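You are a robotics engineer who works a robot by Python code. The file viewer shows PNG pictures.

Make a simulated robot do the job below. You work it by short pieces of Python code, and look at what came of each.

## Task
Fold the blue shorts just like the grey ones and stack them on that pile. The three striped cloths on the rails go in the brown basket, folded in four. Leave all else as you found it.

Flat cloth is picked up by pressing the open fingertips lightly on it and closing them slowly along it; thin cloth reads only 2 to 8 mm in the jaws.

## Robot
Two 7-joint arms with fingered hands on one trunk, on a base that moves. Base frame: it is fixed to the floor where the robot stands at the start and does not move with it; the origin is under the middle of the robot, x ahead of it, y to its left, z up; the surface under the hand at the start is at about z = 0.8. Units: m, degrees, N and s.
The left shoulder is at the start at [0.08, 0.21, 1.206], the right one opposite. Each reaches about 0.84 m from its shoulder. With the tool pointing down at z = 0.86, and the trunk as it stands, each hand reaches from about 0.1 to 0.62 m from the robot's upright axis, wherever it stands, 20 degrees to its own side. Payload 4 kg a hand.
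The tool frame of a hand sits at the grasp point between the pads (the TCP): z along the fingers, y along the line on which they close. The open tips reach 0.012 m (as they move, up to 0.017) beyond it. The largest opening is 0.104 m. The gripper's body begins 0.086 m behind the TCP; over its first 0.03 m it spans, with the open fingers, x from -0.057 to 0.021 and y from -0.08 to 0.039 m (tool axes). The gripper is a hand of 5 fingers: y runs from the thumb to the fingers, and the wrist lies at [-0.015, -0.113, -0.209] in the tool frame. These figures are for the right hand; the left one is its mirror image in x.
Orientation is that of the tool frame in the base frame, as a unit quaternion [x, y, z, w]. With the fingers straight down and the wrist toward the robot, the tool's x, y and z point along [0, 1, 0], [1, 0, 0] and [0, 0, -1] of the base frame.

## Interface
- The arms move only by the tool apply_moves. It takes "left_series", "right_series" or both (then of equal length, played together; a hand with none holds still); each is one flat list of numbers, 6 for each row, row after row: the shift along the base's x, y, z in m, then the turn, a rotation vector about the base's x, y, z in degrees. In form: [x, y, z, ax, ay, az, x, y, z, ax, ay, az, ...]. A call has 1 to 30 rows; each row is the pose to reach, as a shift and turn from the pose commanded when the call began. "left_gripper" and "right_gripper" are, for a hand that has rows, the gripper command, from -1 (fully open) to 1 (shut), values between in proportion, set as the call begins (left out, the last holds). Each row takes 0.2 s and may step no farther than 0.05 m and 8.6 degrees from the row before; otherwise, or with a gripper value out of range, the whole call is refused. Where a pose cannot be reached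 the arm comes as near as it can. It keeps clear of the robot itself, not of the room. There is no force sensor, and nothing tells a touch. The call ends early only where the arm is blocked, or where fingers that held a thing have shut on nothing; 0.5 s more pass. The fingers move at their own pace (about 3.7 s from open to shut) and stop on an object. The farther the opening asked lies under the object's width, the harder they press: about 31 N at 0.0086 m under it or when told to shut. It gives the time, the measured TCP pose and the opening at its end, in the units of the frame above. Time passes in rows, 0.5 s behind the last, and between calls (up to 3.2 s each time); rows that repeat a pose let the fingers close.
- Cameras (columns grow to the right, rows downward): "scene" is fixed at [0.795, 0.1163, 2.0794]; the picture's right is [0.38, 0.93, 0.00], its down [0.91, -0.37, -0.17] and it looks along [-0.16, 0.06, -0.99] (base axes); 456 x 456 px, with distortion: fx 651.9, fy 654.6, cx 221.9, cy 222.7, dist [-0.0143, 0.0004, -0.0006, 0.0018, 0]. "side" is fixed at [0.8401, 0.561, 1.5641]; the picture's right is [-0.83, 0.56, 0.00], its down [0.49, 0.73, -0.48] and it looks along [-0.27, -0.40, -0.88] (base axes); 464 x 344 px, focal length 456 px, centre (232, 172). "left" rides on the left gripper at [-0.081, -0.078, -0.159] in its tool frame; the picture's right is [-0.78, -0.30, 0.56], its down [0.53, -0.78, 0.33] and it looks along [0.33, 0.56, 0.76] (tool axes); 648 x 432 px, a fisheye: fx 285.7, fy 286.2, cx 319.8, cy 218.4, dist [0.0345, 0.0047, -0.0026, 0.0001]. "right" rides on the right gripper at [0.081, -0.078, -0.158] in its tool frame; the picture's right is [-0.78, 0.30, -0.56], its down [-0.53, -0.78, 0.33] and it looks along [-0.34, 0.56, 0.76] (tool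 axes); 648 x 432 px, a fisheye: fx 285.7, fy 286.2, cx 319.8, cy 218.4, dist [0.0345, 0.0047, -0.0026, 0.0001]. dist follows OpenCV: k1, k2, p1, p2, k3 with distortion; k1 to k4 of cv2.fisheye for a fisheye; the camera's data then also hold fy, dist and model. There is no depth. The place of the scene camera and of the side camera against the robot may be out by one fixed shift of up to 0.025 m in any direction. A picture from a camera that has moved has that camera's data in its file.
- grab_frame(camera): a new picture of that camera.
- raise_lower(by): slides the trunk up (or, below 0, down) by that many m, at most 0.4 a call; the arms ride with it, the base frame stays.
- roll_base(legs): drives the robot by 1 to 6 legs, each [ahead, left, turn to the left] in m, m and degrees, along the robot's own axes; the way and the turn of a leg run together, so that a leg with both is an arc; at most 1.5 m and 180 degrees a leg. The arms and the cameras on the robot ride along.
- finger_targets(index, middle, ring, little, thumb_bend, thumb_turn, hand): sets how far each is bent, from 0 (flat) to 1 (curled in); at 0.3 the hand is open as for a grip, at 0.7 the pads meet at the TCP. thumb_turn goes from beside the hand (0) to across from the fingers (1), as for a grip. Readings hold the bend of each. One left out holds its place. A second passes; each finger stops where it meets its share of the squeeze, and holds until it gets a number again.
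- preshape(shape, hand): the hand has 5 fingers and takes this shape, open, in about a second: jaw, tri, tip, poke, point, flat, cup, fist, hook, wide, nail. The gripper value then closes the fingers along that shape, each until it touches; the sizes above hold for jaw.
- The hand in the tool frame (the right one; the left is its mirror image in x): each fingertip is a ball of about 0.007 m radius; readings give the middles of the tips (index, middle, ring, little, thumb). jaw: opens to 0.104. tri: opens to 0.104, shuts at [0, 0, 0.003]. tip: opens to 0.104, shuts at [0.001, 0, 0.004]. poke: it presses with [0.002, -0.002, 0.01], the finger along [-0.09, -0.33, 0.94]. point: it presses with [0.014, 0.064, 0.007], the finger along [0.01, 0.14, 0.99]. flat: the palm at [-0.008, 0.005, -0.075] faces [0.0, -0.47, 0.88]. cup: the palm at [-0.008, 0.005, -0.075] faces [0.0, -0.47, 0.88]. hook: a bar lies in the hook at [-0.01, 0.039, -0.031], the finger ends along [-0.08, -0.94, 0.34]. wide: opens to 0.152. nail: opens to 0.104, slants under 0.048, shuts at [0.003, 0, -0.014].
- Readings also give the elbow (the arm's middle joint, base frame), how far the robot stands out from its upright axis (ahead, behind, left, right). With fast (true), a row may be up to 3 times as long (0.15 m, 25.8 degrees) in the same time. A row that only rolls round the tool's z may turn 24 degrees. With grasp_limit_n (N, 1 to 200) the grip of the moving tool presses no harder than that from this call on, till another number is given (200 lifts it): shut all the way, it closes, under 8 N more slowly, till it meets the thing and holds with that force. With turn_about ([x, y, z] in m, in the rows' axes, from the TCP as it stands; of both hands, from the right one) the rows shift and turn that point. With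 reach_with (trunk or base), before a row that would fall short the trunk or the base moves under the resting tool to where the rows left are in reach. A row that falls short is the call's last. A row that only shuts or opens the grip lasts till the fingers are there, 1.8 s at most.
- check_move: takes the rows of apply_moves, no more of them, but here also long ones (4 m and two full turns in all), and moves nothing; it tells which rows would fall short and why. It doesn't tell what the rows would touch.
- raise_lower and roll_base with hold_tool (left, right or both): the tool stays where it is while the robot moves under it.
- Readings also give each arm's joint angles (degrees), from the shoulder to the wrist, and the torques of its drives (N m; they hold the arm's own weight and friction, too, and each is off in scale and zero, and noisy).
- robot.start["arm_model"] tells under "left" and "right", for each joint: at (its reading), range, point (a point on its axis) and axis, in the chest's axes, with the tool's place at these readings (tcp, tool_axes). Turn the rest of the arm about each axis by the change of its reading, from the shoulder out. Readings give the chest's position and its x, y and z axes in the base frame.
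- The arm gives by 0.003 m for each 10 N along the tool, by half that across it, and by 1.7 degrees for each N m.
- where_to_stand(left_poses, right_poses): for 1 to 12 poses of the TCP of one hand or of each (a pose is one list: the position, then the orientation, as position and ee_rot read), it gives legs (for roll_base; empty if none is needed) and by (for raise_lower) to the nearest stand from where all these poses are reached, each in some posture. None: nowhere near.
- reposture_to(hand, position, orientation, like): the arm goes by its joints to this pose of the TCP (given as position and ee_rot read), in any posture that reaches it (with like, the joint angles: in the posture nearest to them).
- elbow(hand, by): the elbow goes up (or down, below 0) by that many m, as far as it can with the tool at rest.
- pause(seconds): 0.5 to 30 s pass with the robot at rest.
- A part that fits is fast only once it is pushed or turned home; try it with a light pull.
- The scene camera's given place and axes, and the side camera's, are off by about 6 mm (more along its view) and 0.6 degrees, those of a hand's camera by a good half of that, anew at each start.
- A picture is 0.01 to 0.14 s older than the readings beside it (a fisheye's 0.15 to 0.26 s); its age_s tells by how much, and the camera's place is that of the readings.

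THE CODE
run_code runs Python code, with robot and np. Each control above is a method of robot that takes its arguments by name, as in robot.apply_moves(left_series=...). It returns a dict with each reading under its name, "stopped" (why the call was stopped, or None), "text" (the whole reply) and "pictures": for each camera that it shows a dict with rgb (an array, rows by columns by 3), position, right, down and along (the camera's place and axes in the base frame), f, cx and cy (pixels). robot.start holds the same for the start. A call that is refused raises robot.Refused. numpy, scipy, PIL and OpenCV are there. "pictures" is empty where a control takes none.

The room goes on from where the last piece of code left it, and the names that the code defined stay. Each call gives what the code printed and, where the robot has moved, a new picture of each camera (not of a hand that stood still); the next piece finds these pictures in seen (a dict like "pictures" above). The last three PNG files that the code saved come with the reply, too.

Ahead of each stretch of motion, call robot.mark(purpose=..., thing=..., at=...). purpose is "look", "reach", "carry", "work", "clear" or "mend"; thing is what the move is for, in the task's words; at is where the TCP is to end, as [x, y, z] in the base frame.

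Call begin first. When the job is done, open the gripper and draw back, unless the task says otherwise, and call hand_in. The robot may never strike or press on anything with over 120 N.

Request:
begin()

```text
The code runs in /workdir/runs/start0.
time_s: 0.0
left_position: [0.304, 0.3679, 0.9329]
left_ee_rot: [0.707, 0.707, 0.001, 0.0]
left_finger_gap: 0.1037
left_shape: jaw
left_bend: [0.3, 0.3, 0.3, 0.3, 0.3, 0.97]
left_fingertips: [[-0.0059, 0.0579, 0.0037], [0.0113, 0.058, 0.0041], [0.0282, 0.0601, -0.0008], [0.0432, 0.0572, -0.0198], [-0.0009, -0.0592, 0.0021]]
left_joint angles: [99.5, 9.7, -44.2, 131.1, 38.4, -108.4, -32.1]
left_joint torques: [0.14, 3.43, 0.69, 3.97, 0.44, 0.74, 0.03]
left_elbow: [0.06, 0.244, 0.908]
right_position: [0.5589, 0.0793, 1.0063]
right_ee_rot: [0.707, 0.707, 0.0, 0.0]
right_finger_gap: 0.1037
right_shape: jaw
right_bend: [0.3, 0.3, 0.3, 0.3, 0.3, 0.97]
right_fingertips: [[0.0062, 0.0577, 0.0038], [-0.011, 0.0592, 0.0036], [-0.0281, 0.0585, 0.0004], [-0.0438, 0.0569, -0.0194], [0.0009, -0.0591, 0.0018]]
right_joint angles: [-16.3, 60.0, -35.9, 74.2, 5.7, -99.3, 46.6]
right_joint torques: [-0.77, 12.14, 1.69, 4.24, -0.68, 0.68, -0.08]
right_elbow: [0.325, -0.151, 1.042]
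trunk travel left (down, up): [-0.581, 0.259]
robot x, y, heading: [-0.0027, 0.0017, 0.1]
stands out: [0.64, 0.27, 0.43, 0.29]
chest position: [0.0026, 0.0013, 1.2059]
chest axes: [[1.0, 0.0, -0.0021], [0.0, 1.0, -0.001], [0.0021, 0.001, 1.0]]
at 0 s; pictures: scene, right, left, side
```

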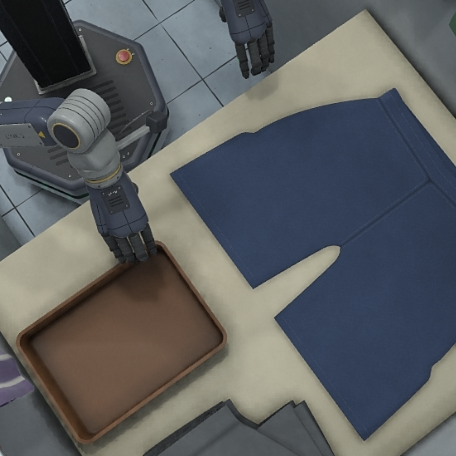

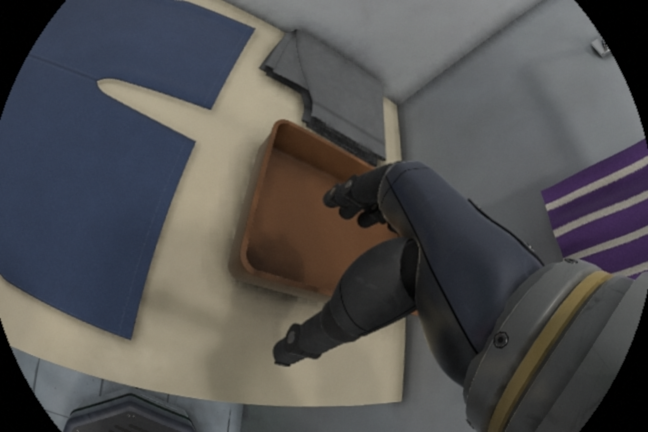

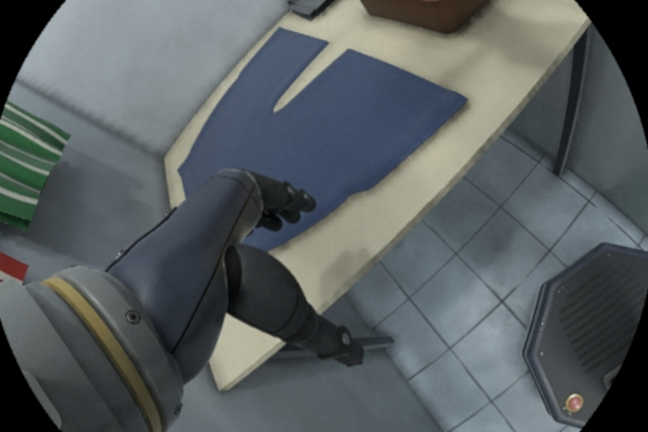

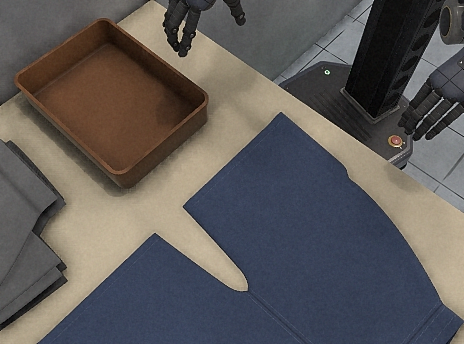

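```python
import numpy as np, cv2, json
from PIL import Image
S=robot.start
print(S.keys())
for k,v in S['pictures'].items():
    print(k,{a:(b if a!='rgb' else b.shape) for a,b in v.items()})
print(S['arm_model'])
def save(img,name,scale=2):
    im=Image.fromarray(img); im=im.resize((int(im.width*scale),int(im.height*scale)),Image.LANCZOS); im.save(name)
for k in ['scene','right','left']:
    save(S['pictures'][k]['rgb'],f'{k}0.png',2 if k!='scene' else 3)
print([m for m in dir(robot) if not m.startswith('_')])
```

```text
dict_keys(['stopped', 'text', 'time_s', 'left_position', 'left_ee_rot', 'left_finger_gap', 'left_shape', 'left_bend', 'left_fingertips', 'left_joint angles', 'left_joint torques', 'left_elbow', 'right_position', 'right_ee_rot', 'right_finger_gap', 'right_shape', 'right_bend', 'right_fingertips', 'right_joint angles', 'right_joint torques', 'right_elbow', 'trunk travel left (down, up)', 'robot x, y, heading', 'stands out', 'chest position', 'chest axes', 'pictures', 'arm_model'])
scene {'position': array([0.795 , 0.1163, 2.0794]), 'right': array([0.3798, 0.9251, 0.    ]), 'down': array([ 0.9117, -0.3743, -0.1693]), 'along': array([-0.1566,  0.0643, -0.9856]), 'f': 651.9, 'cx': 221.9, 'cy': 222.7, 'fy': 654.6, 'dist': array([-0.0143,  0.0004, -0.0006,  0.0018,  0.    ]), 'model': 'radial', 'age_s': 0.024, 'rgb': (456, 456, 3)}
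right {'position': array([0.4805, 0.1612, 1.1649]), 'right': array([ 0.2967, -0.7756,  0.5572]), 'down': array([-0.7778, -0.5347, -0.3302]), 'along': array([ 0.5541, -0.3354, -0.7619]), 'f': 285.7, 'cx': 319.8, 'cy': 218.4, 'fy': 286.2, 'dist': array([ 0.0345,  0.0047, -0.0026,  0.0001]), 'model': 'fisheye', 'age_s': 0.193, 'rgb': (432, 648, 3)}
left {'position': array([0.2254, 0.2857, 1.0913]), 'right': array([-0.2954, -0.7758, -0.5576]), 'down': array([-0.777 ,  0.5346, -0.3323]), 'along': array([ 0.5559,  0.3351, -0.7608]), 'f': 285.7, 'cx': 319.8, 'cy': 218.4, 'fy': 286.2, 'dist': array([ 0.0345,  0.0047, -0.0026,  0.0001]), 'model': 'fisheye', 'age_s': 0.219, 'rgb': (432, 648, 3)}
side {'position': array([0.8401, 0.561 , 1.5641]), 'right': array([-0.8313,  0.5558,  0.    ]), 'down': array([ 0.4885,  0.7306, -0.477 ]), 'along': array([-0.2651, -0.3966, -0.8789]), 'f': 455.8, 'cx': 232.0, 'cy': 172.0, 'age_s': 0.021, 'rgb': (344, 464, 3)}
{'left': {'at': [99.54, 9.73, -44.19, 131.07, 38.4, -108.42, -32.1], 'range': [[-107.0, 107.0], [-66.0, 124.0], [-147.0, 147.0], [2.0, 147.0], [-164.0, 164.0], [-115.0, 115.0], [-172.0, 172.0]], 'point': [[0.0773, 0.2087, 0.0705], [0.0774, 0.2087, 0.0005], [0.0751, 0.2238, -0.0882], [0.0583, 0.2428, -0.2976], [0.0941, 0.2778, -0.2133], [0.1852, 0.3803, -0.0623], [0.2277, 0.3805, -0.1179]], 'axis': [[-0.0021, -0.001, 1.0], [0.9862, 0.1657, 0.0023], [0.0259, -0.1677, 0.9855], [0.8212, -0.5586, -0.1167], [-0.4468, -0.5022, -0.7404], [0.423, -0.8478, 0.3198], [-0.6068, -0.0029, 0.7948]], 'slides': [False, False, False, False, False, False, False], 'tcp': [0.3, 0.366, -0.2708], 'tool_axes': [[-0.0007, 1.0, 0.0031], [1.0, 0.0007, 0.0063], [0.0063, 0.0031, -1.0]]}, 'right': {'at': [-16.25, 59.95, -35.9, 74.19, 5.71, -99.33, 46.63], 'range':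 [[-107.0, 107.0], [-66.0, 124.0], [-147.0, 147.0], [2.0, 147.0], [-164.0, 164.0], [-115.0, 115.0], [-172.0, 172.0]], 'point': [[0.0773, -0.2113, 0.07], [0.0774, -0.2113, 0.0], [0.1523, -0.1894, -0.0448], [0.3226, -0.1519, -0.1636], [0.3502, -0.0842, -0.0984], [0.4404, 0.062, 0.0118], [0.4828, 0.062, -0.044]], 'axis': [[0.0021, 0.001, -1.0], [0.2798, -0.96, -0.0004], [0.8321, 0.2428, -0.4987], [0.5075, -0.696, 0.5079], [0.4421, 0.7163, 0.5399], [0.5785, -0.6877, 0.4387], [0.6047, 0.0007, -0.7965]], 'slides': [False, False, False, False, False, False, False], 'tcp': [0.5547, 0.0772, -0.197], 'tool_axes': [[0.0007, 1.0, 0.0013], [1.0, -0.0007, 0.0036], [0.0036, 0.0013, -1.0]]}}
['Refused', 'start']
at 0 s; pictures: scene0.png, right0.png, left0.png
```

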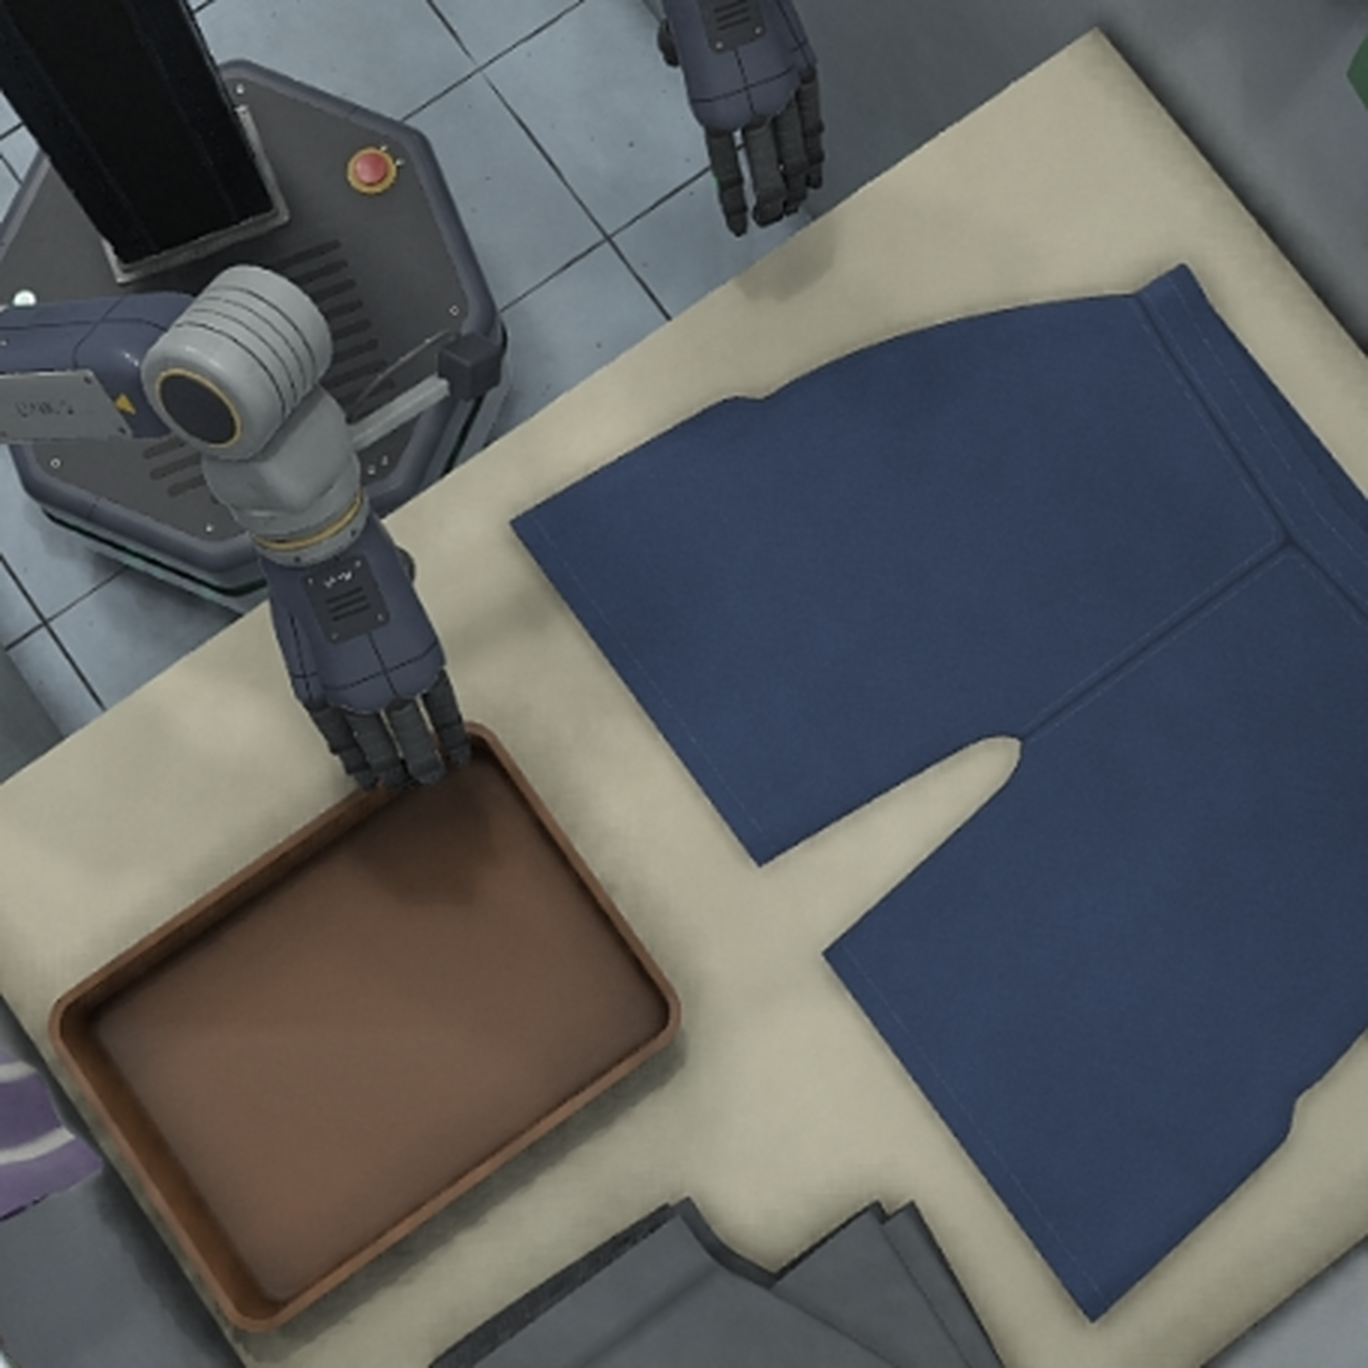

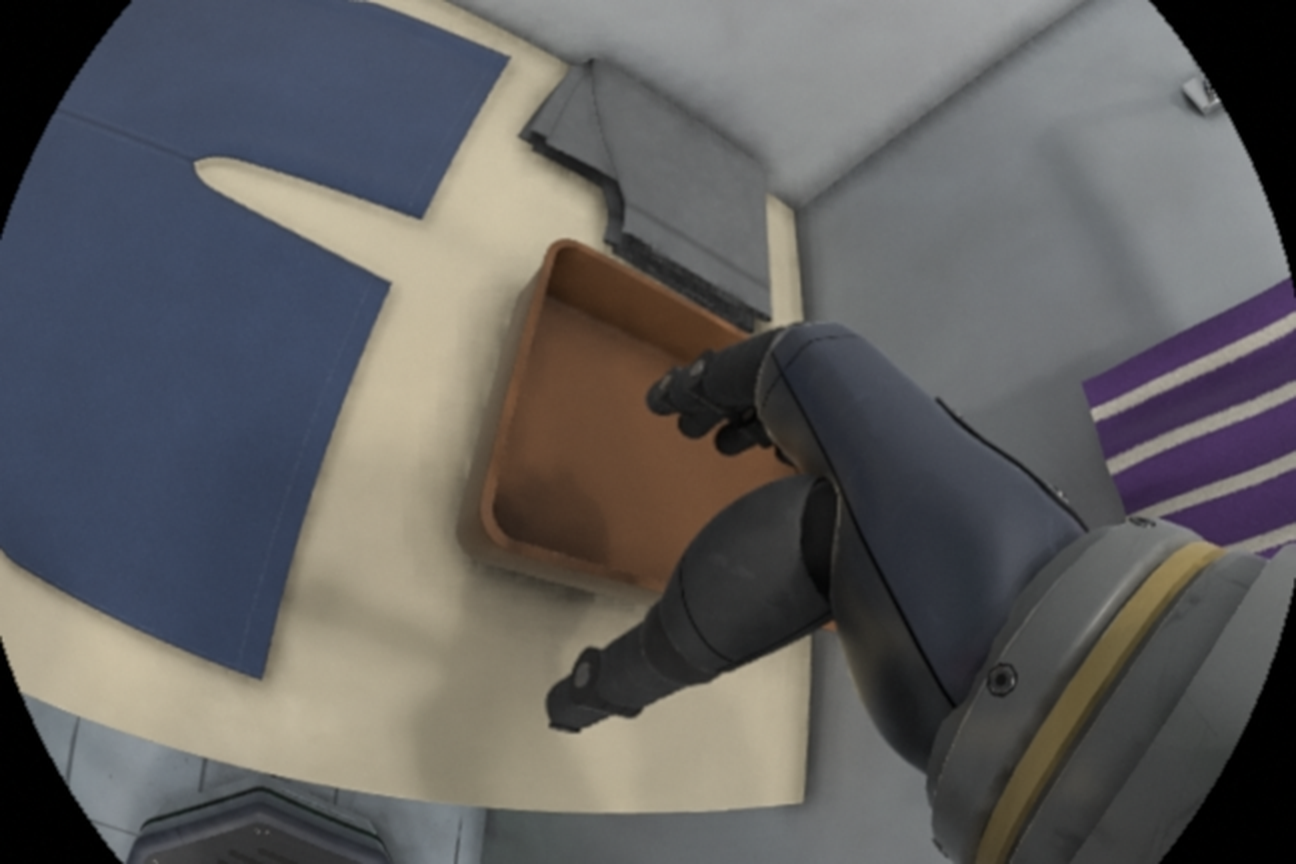

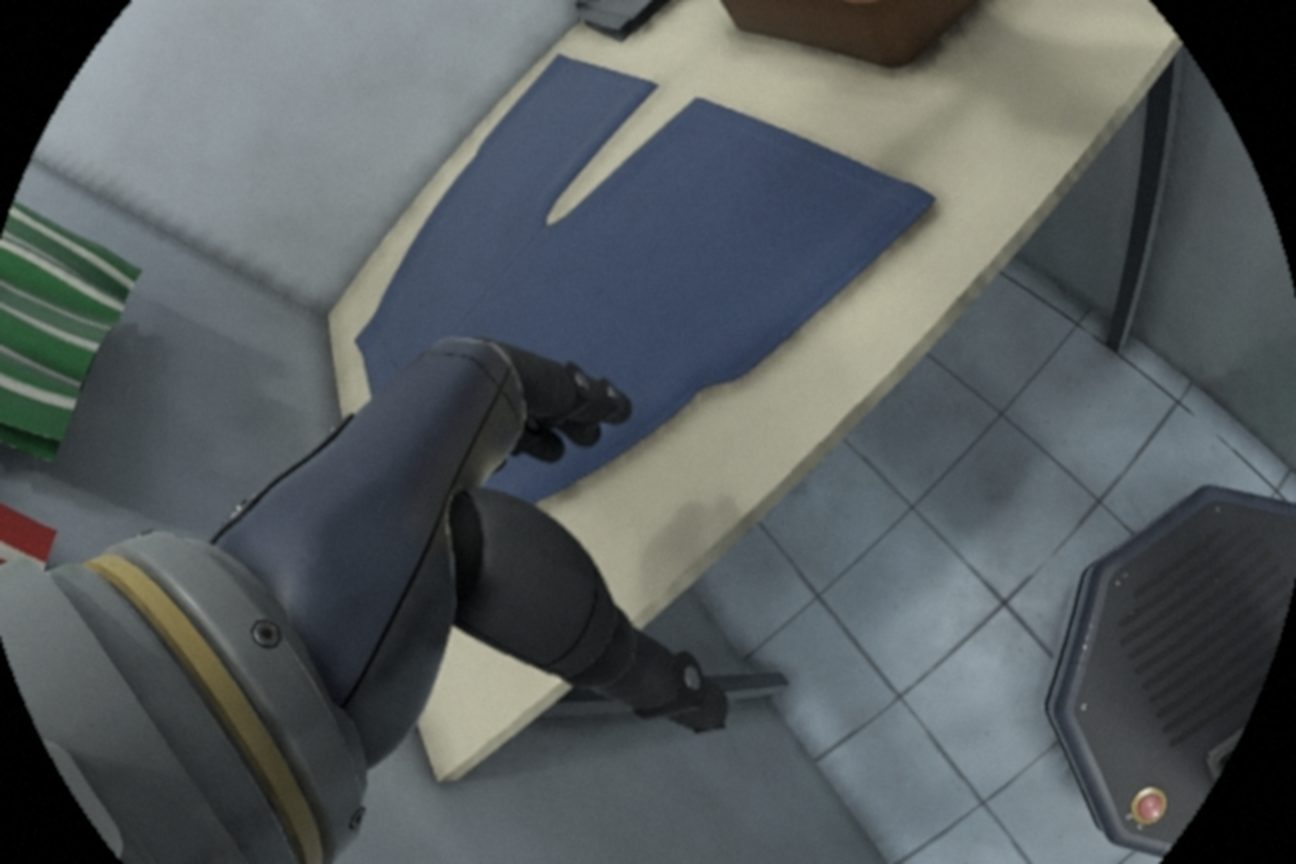

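```python
from scipy.spatial.transform import Rotation as Rot
def camR(c):
    R=np.array([c['right'],c['down'],c['along']],float)
    U,_,Vt=np.linalg.svd(R); return U@Vt
def proj(c,P):
    P=np.asarray(P,float); sh=P.shape[:-1]; P=P.reshape(-1,3)
    Q=(P-np.array(c['position']))@camR(c).T
    f=c['f']; fy=c.get('fy',f); m=c.get('model')
    if m=='fisheye':
        r=np.hypot(Q[:,0],Q[:,1])+1e-12; th=np.arctan2(r,Q[:,2]); k=c['dist']
        td=th*(1+k[0]*th**2+k[1]*th**4+k[2]*th**6+k[3]*th**8)
        u=f*td*Q[:,0]/r+c['cx']; v=fy*td*Q[:,1]/r+c['cy']
        bad=th>1.45
    else:
        z=np.maximum(Q[:,2],1e-6); x=Q[:,0]/z; y=Q[:,1]/z; bad=Q[:,2]<=0.01
        if m=='radial':
            k1,k2,p1,p2,k3=c['dist']; r2=x*x+y*y; d=1+k1*r2+k2*r2*r2+k3*r2**3
            bad|=r2>2
            x,y=x*d+2*p1*x*y+p2*(r2+2*x*x), y*d+p1*(r2+2*y*y)+2*p2*x*y
        u=f*x+c['cx']; v=fy*y+c['cy']
    u=np.where(bad,-1e4,u); v=np.where(bad,-1e4,v)
    return np.stack([u,v],-1).reshape(*sh,2)
def ray(c,uv):
    uv=np.asarray(uv,float).reshape(-1,2); f=c['f']; fy=c.get('fy',f); m=c.get('model')
    x=(uv[:,0]-c['cx'])/f; y=(uv[:,1]-c['cy'])/fy
    if m=='fisheye':
        td=np.hypot(x,y)+1e-12; th=td.copy(); k=c['dist']
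        for _ in range(30): th=td/(1+k[0]*th**2+k[1]*th**4+k[2]*th**6+k[3]*th**8)
        d=np.stack([np.sin(th)*x/td,np.sin(th)*y/td,np.cos(th)],-1)
    else:
        if m=='radial':
            K=np.array([[f,0,c['cx']],[0,fy,c['cy']],[0,0,1]]); p=cv2.undistortPoints(uv.reshape(-1,1,2),K,np.array(c['dist'])).reshape(-1,2); x,y=p.T
        d=np.stack([x,y,np.ones_like(x)],-1); d/=np.linalg.norm(d,axis=1,keepdims=True)
    return d@camR(c)
def hit(c,uv,z=0.8,axis=2):
    d=ray(c,uv); p=np.array(c['position']); t=(z-p[axis])/d[:,axis]; return (p+d*t[:,None]).squeeze()
def tri(obs):
    A=np.zeros((3,3)); b=np.zeros(3); L=[]
    for c,uv in obs:
        d=ray(c,uv)[0]; M=np.eye(3)-np.outer(d,d); A+=M; b+=M@np.array(c['position']); L.append((M,np.array(c['position'])))
    P=np.linalg.solve(A,b); return P,[round(float(np.linalg.norm(M@(P-p))),4) for M,p in L]
def ortho(c,z=0.8,xr=(0.2,1.4),yr=(-0.5,1.0),res=0.0015,grid=0.1):
    xs=np.arange(xr[1],xr[0],-res); ys=np.arange(yr[1],yr[0],-res)
    X,Y=np.meshgrid(xs,ys,indexing='ij'); uv=proj(c,np.stack([X,Y,np.full_like(X,z)],-1)).astype(np.float32)
    im=cv2.remap(c['rgb'],uv[...,0],uv[...,1],cv2.INTER_CUBIC)
    if grid:
        ov=im.copy()
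        for x in np.arange(np.ceil(xr[0]/grid)*grid,xr[1],grid):
            r=int(round((xr[1]-x)/res)); cv2.line(ov,(0,r),(im.shape[1],r),(255,255,0),1); cv2.putText(im,f'{x:.2f}',(2,r-2),0,0.4,(255,255,0),1);cv2.putText(ov,f'{x:.2f}',(2,r-2),0,0.4,(255,255,0),1)
        for y in np.arange(np.ceil(yr[0]/grid)*grid,yr[1],grid):
            r=int(round((yr[1]-y)/res)); cv2.line(ov,(r,0),(r,im.shape[0]),(255,255,0),1); cv2.putText(im,f'{y:.2f}',(r+2,12),0,0.4,(255,255,0),1);cv2.putText(ov,f'{y:.2f}',(r+2,12),0,0.4,(255,255,0),1)
        im=cv2.addWeighted(im,0.7,ov,0.3,0)
    return im
P0=S['pictures']
for k in ['scene','right','left']:
    Image.fromarray(ortho(P0[k])).save(f'o_{k}.png')
sc,rc,lc,sd=P0['scene'],P0['right'],P0['left'],P0['side']
# shorts corner: near leg hem outer, near leg hem inner, far leg inner, far leg outer, crotch
pts={'A':[(sc,(511/3,522/3)),(rc,(263/2,679/2)),(lc,(935/2,200/2)),(sd,(282,112))],
'B':[(sc,(761/3,865/3)),(rc,(391/2,283/2)),(lc,(697/2,97/2)),(sd,(183,206))],
'C':[(sc,(823/3,954/3)),(rc,(423/2,218/2)),(lc,(658/2,85/2)),(sd,(156,233))],
'D':[(sc,(1093/3,1322/3)),(rc,(511/2,57/2)),(lc,(558/2,55/2))],
'crotch':[(sc,(1020/3,740/3)),(rc,(195/2,162/2)),(lc,(549/2,224/2)),(sd,(247,291))]}
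for k,o in pts.items():
    print(k,tri(o),[hit(c,uv,0.803).round(3) for c,uv in o])
```

```text
A (array([0.45621673, 0.15816817, 0.80234358]), [0.0176, 0.007, 0.0091, 0.0079]) [array([0.461, 0.141, 0.803]), array([0.457, 0.165, 0.803]), array([0.457, 0.168, 0.803]), array([0.448, 0.158, 0.803])]
B (array([0.72991866, 0.22519972, 0.80061206]), [0.0181, 0.0091, 0.0078, 0.0061]) [array([0.736, 0.208, 0.803]), array([0.73 , 0.234, 0.803]), array([0.724, 0.234, 0.803]), array([0.724, 0.227, 0.803])]
C (array([0.79774386, 0.24222472, 0.80188216]), [0.0203, 0.0084, 0.0096, 0.0074]) [array([0.803, 0.223, 0.803]), array([0.801, 0.25 , 0.803]), array([0.793, 0.252, 0.803]), array([0.791, 0.245, 0.803])]
D (array([1.07671335, 0.30971462, 0.80325464]), [0.0198, 0.0097, 0.0104]) [array([1.078, 0.29 , 0.803]), array([1.081, 0.32 , 0.803]), array([1.075, 0.32 , 0.803])]
crotch (array([0.71809763, 0.41564381, 0.80127088]), [0.019, 0.008, 0.0082, 0.0044]) [array([0.725, 0.397, 0.803]), array([0.719, 0.424, 0.803]), array([0.713, 0.423, 0.803]), array([0.715, 0.419, 0.803])]
at 0 s; pictures: o_scene.png, o_right.png, o_left.png
```

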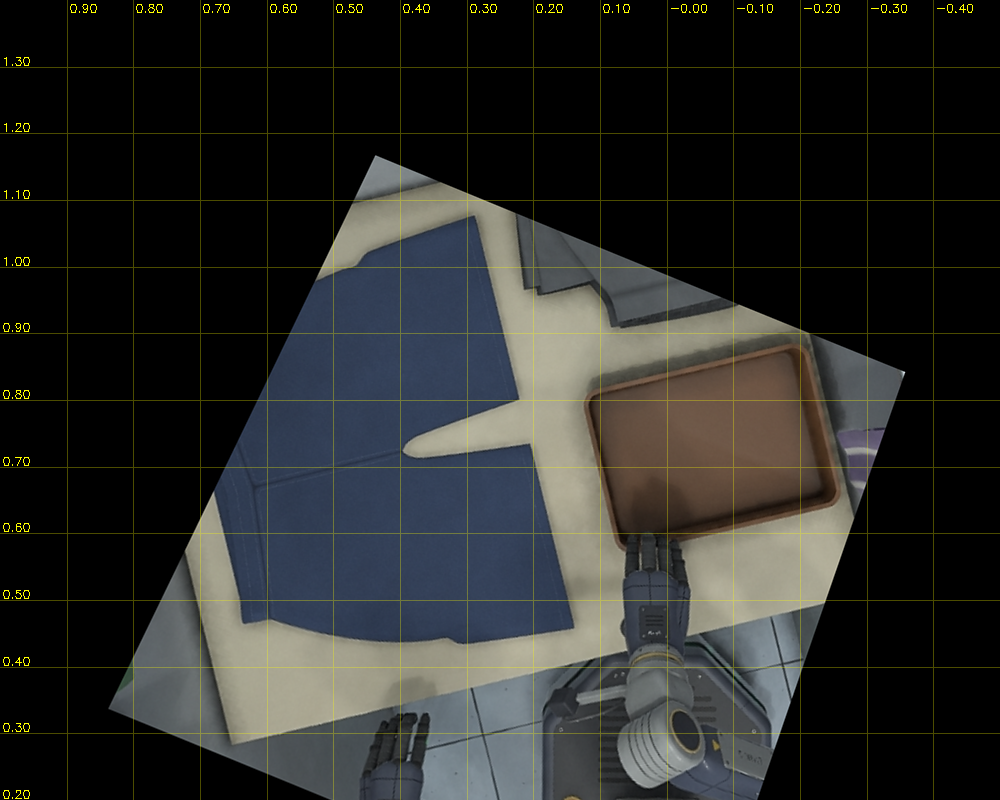

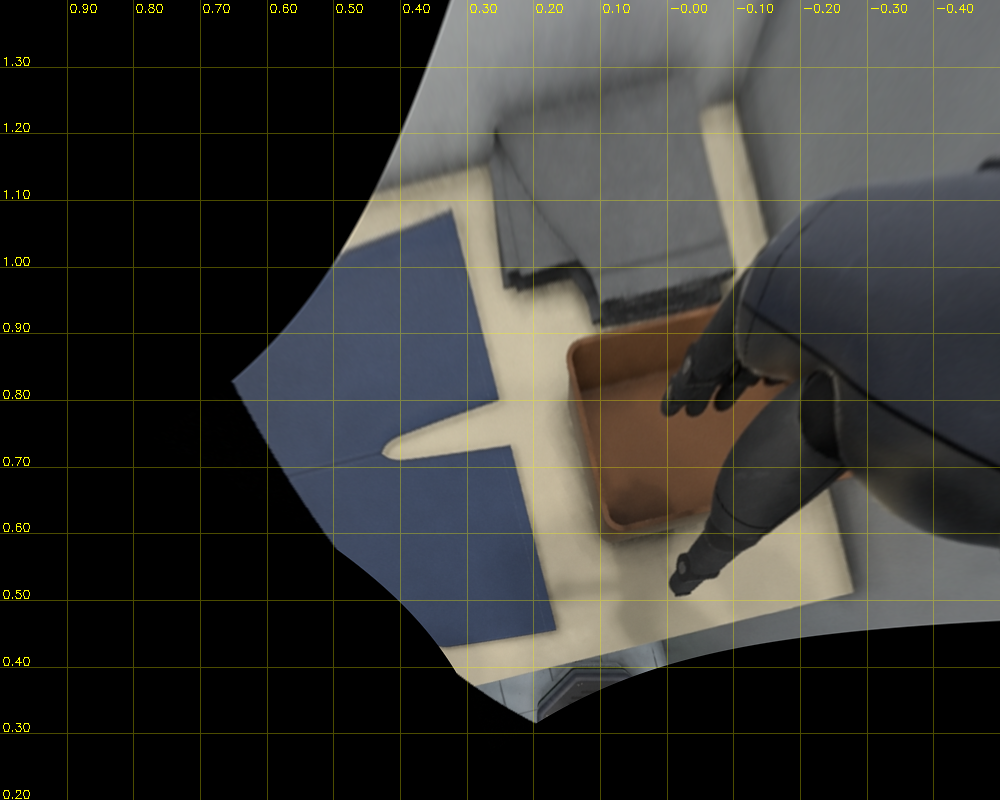

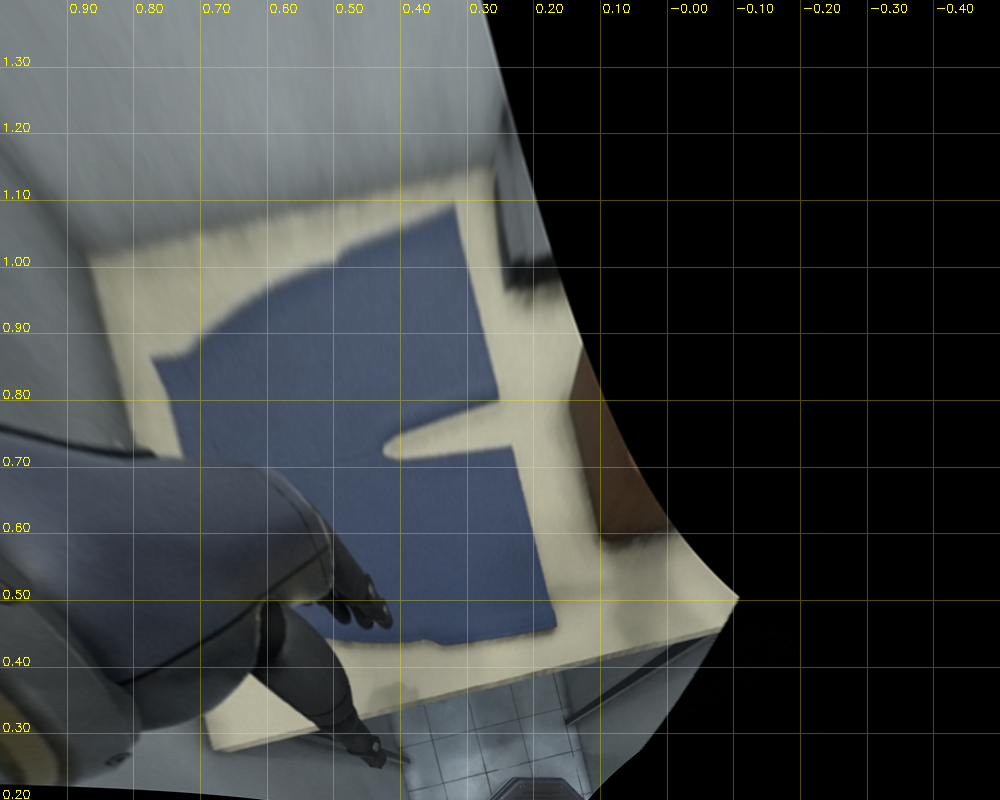

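```python
def crop(img,box,scale,name=None,gain=1.0,gamma=1.0):
    a=img[box[1]:box[3],box[0]:box[2]].astype(float)/255
    a=np.clip(gain*a**gamma,0,1)
    im=Image.fromarray((a*255).astype(np.uint8)); im=im.resize((int(im.width*scale),int(im.height*scale)),Image.BICUBIC)
    if name: im.save(name)
    return im
def avg(cam,n=8):
    fr=[robot.grab_frame(camera=cam)['pictures'][cam] for _ in range(n)]
    c=dict(fr[-1]); c['rgb']=np.clip(np.mean([f['rgb'].astype(float) for f in fr],0)+0.5,0,255).astype(np.uint8); return c
A0={k:avg(k,6) for k in ['scene','side','right','left']}
crop(A0['right']['rgb'],(245,15,415,180),7,'a.png',1.5)
crop(A0['side']['rgb'],(0,120,110,344),5,'b.png',1.6)
crop(A0['scene']['rgb'],(130,380,350,456),6,'c.png',1.8)
```

```text
at 0 s; pictures: a.png, b.png, c.png
```

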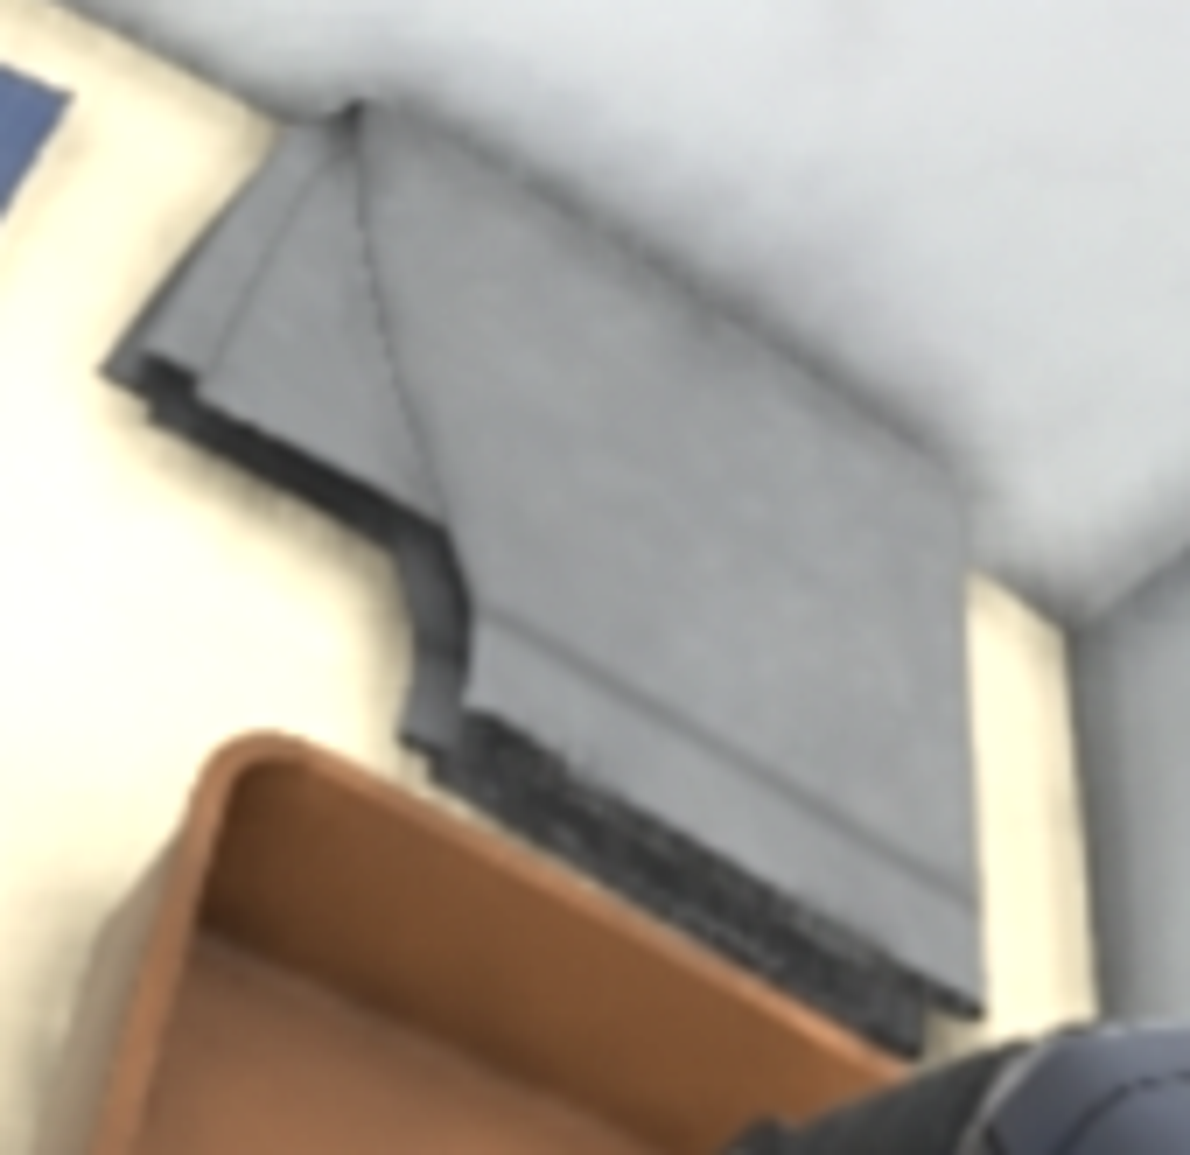

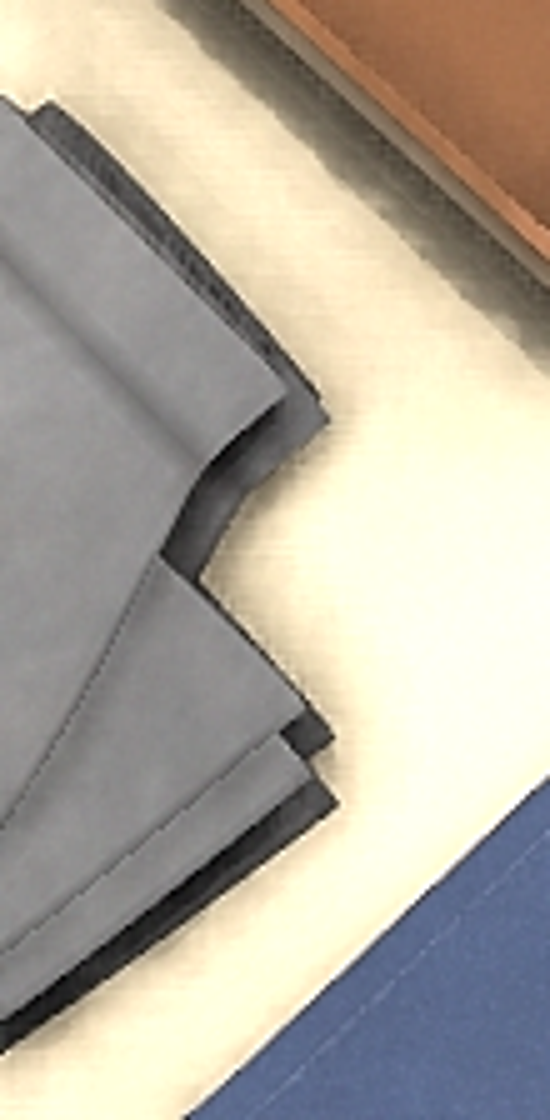

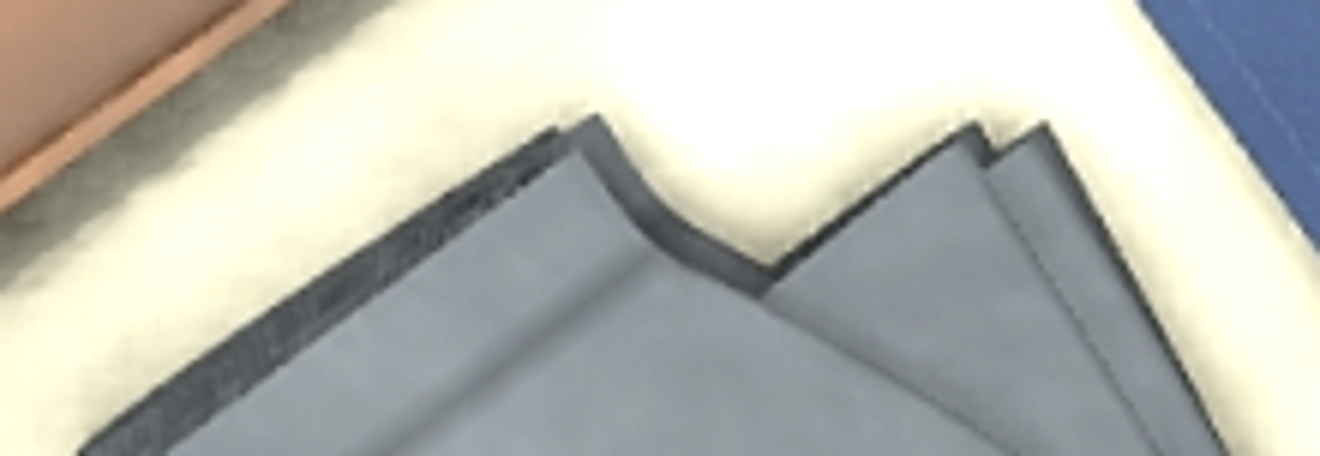

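```python
from scipy.optimize import least_squares
TH=np.radians(13.8); RT=np.array([[np.cos(TH),-np.sin(TH),0],[np.sin(TH),np.cos(TH),0],[0,0,1]])
def T2B(p): return np.asarray(p,float)@RT.T
def B2T(p): return np.asarray(p,float)@RT
CORR={'scene':np.array([-0.005,0.027,0.0]),'side':np.array([0.004,0.007,0.0])}
def fix(c,name):
    c=dict(c)
    if name in CORR and not c.get('fixed'): c['position']=np.array(c['position'])+CORR[name]; c['fixed']=True
    return c
def plane(c,O,ex,ey,xr,yr,res=0.0015,grid=0.1,gain=1.0):
    # picture columns along ex (xr from..to), rows along ey (yr from..to); table frame
    sx=np.sign(xr[1]-xr[0]); sy=np.sign(yr[1]-yr[0])
    xs=np.arange(xr[0],xr[1],sx*res); ys=np.arange(yr[0],yr[1],sy*res)
    X,Y=np.meshgrid(xs,ys); P=np.array(O,float)+X[...,None]*np.array(ex,float)+Y[...,None]*np.array(ey,float)
    uv=proj(c,T2B(P)).astype(np.float32)
    im=cv2.remap(c['rgb'],uv[...,0],uv[...,1],cv2.INTER_CUBIC)
    im=np.clip(im.astype(float)*gain,0,255).astype(np.uint8)
    if grid:
        ov=im.copy(); tx=[]
        for x in np.arange(np.ceil(min(xr)/grid)*grid,max(xr),grid):
            r=int(round(abs(x-xr[0])/res)); cv2.line(ov,(r,0),(r,im.shape[0]),(255,255,0),1); tx.append((f'{x:.2f}',(r+2,12)))
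        for y in np.arange(np.ceil(min(yr)/grid)*grid,max(yr),grid):
            r=int(round(abs(y-yr[0])/res)); cv2.line(ov,(0,r),(im.shape[1],r),(255,255,0),1); tx.append((f'{y:.2f}',(2,r-2)))
        im=cv2.addWeighted(im,0.72,ov,0.28,0)
        for t,p in tx: cv2.putText(im,t,p,0,0.4,(255,60,60),1)
    return im
def top(c,z=0.8,u=(1.25,0.35),v=(0.7,-0.5),res=0.0012,grid=0.1,gain=1.0):
    return plane(c,[0,0,z],[0,1,0],[1,0,0],v,u,res,grid,gain)
def sv(im,n): Image.fromarray(im).save(n)
A0={k:fix(c,k) for k,c in A0.items()}
sv(top(A0['scene']),'a.png')
sv(top(A0['right'],z=0.83,u=(1.25,0.8),v=(0.1,-0.45),res=0.0006,grid=0.05,gain=1.4),'b.png')
sv(top(A0['left']),'c.png')
# pile height
sc,rc,sd=A0['scene'],A0['right'],A0['side']
for nm,o in {'waistcorner':[(sc,(130+580/6,380+150/6)),(rc,(245+467/7,15+708/7)),(sd,(284/5,120+396/5))],
 'hem1':[(sc,(130+965/6,380+135/6)),(rc,(245+197/7,15+388/7)),(sd,(306/5,120+708/5))],
 'hem2':[(sc,(130+1032/6,380+140/6)),(rc,(245+146/7,15+350/7)),(sd,(313/5,120+778/5))],
 'lowwaist':[(sc,(130+598/6,380+114/6)),(rc,(245+400/7,15+738/7)),(sd,(330/5,120+420/5))]}.items():
    p,e=tri(o); print(nm,B2T(p).round(3),e)
```

```text
waistcorner [ 0.911 -0.117  0.824] [0.0008, 0.0017, 0.002]
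hem1 [ 0.977 -0.018  0.825] [0.0006, 0.0014, 0.0018]
hem2 [ 0.991 -0.001  0.818] [0.0012, 0.0017, 0.0027]
lowwaist [ 0.906 -0.107  0.808] [0.0008, 0.0014, 0.002]
at 0 s; pictures: a.png, b.png, c.png
```

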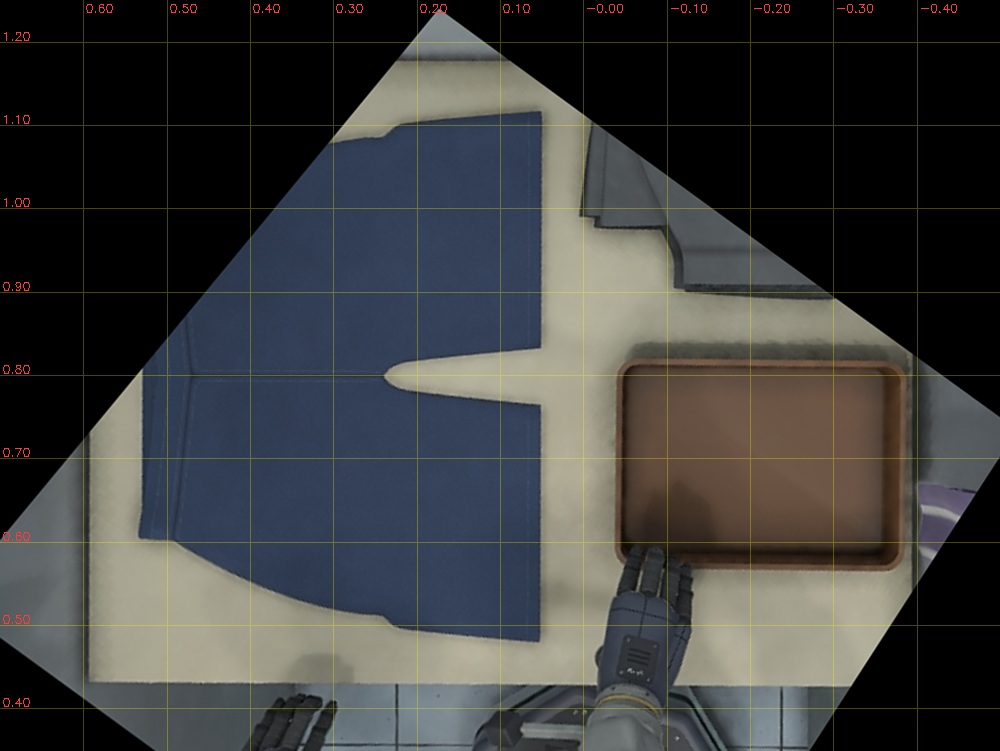

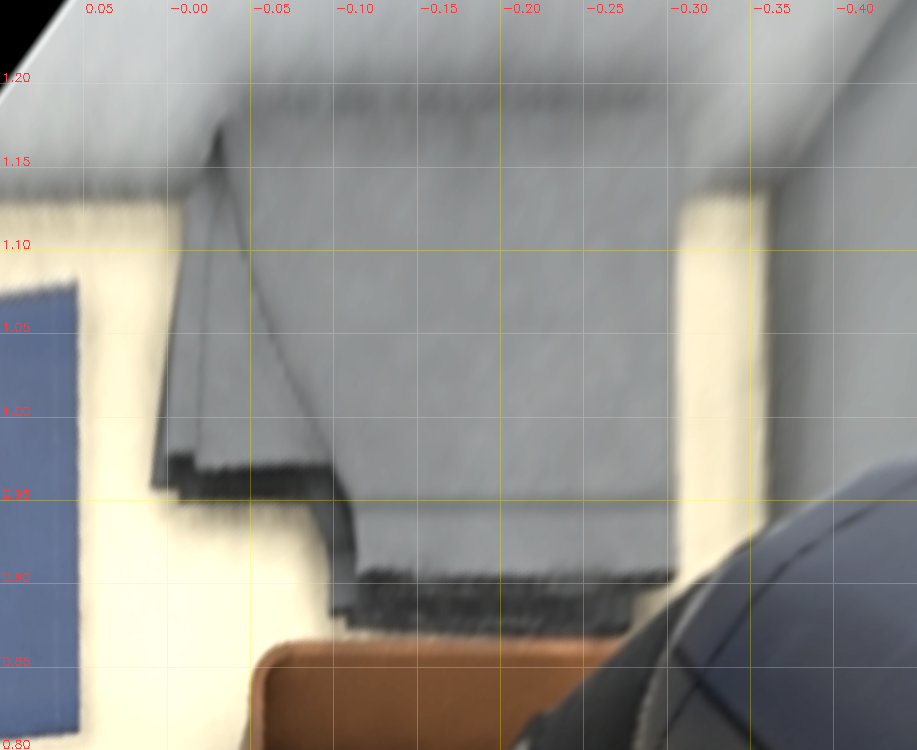

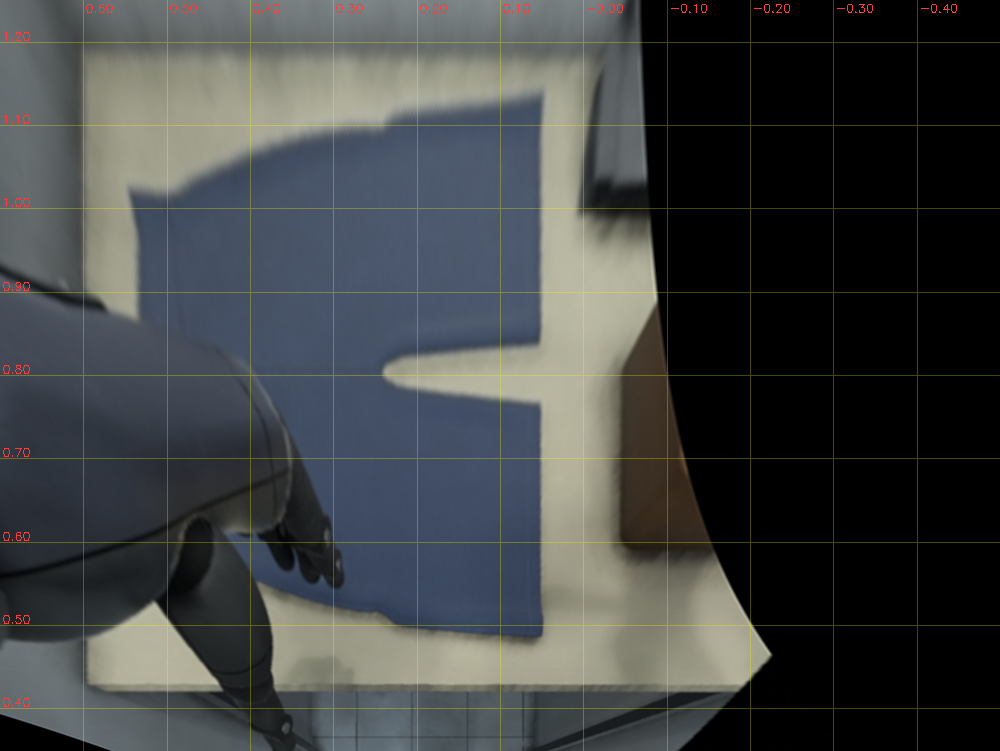

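```python
lc=A0['left']
sv(top(lc,z=0,u=(1.4,-0.5),v=(1.3,-1.0),res=0.0025,gain=1.4),'a.png')
for uv in [(700/2,590/2),(800/2,740/2),(868/2,858/2),(1010/2,268/2),(1150/2,365/2),(1285/2,480/2),(785/2,683/2),(1115/2,348/2)]:
    print(uv,B2T(hit(lc,uv,0)).round(3))
print(B2T(hit(rc,(482/2,830/2),0)).round(3))
crop(lc['rgb'],(0,60,200,330),4,'b.png',1.4)
crop(rc['rgb'],(450,0,648,330),3.5,'c.png',1.4)
```

```text
(350.0, 295.0) [0.761 0.597 0.   ]
(400.0, 370.0) [0.382 0.605 0.   ]
(434.0, 429.0) [0.12 0.63 0.  ]
(505.0, 134.0) [ 0.772 -0.363  0.   ]
(575.0, 182.5) [ 0.417 -0.365  0.   ]
(642.5, 240.0) [ 0.08 -0.37  0.  ]
(392.5, 341.5) [0.49  0.563 0.   ]
(557.5, 174.0) [ 0.491 -0.348  0.   ]
[ 0.215 -0.398  0.   ]
at 0 s; pictures: a.png, b.png, c.png
```

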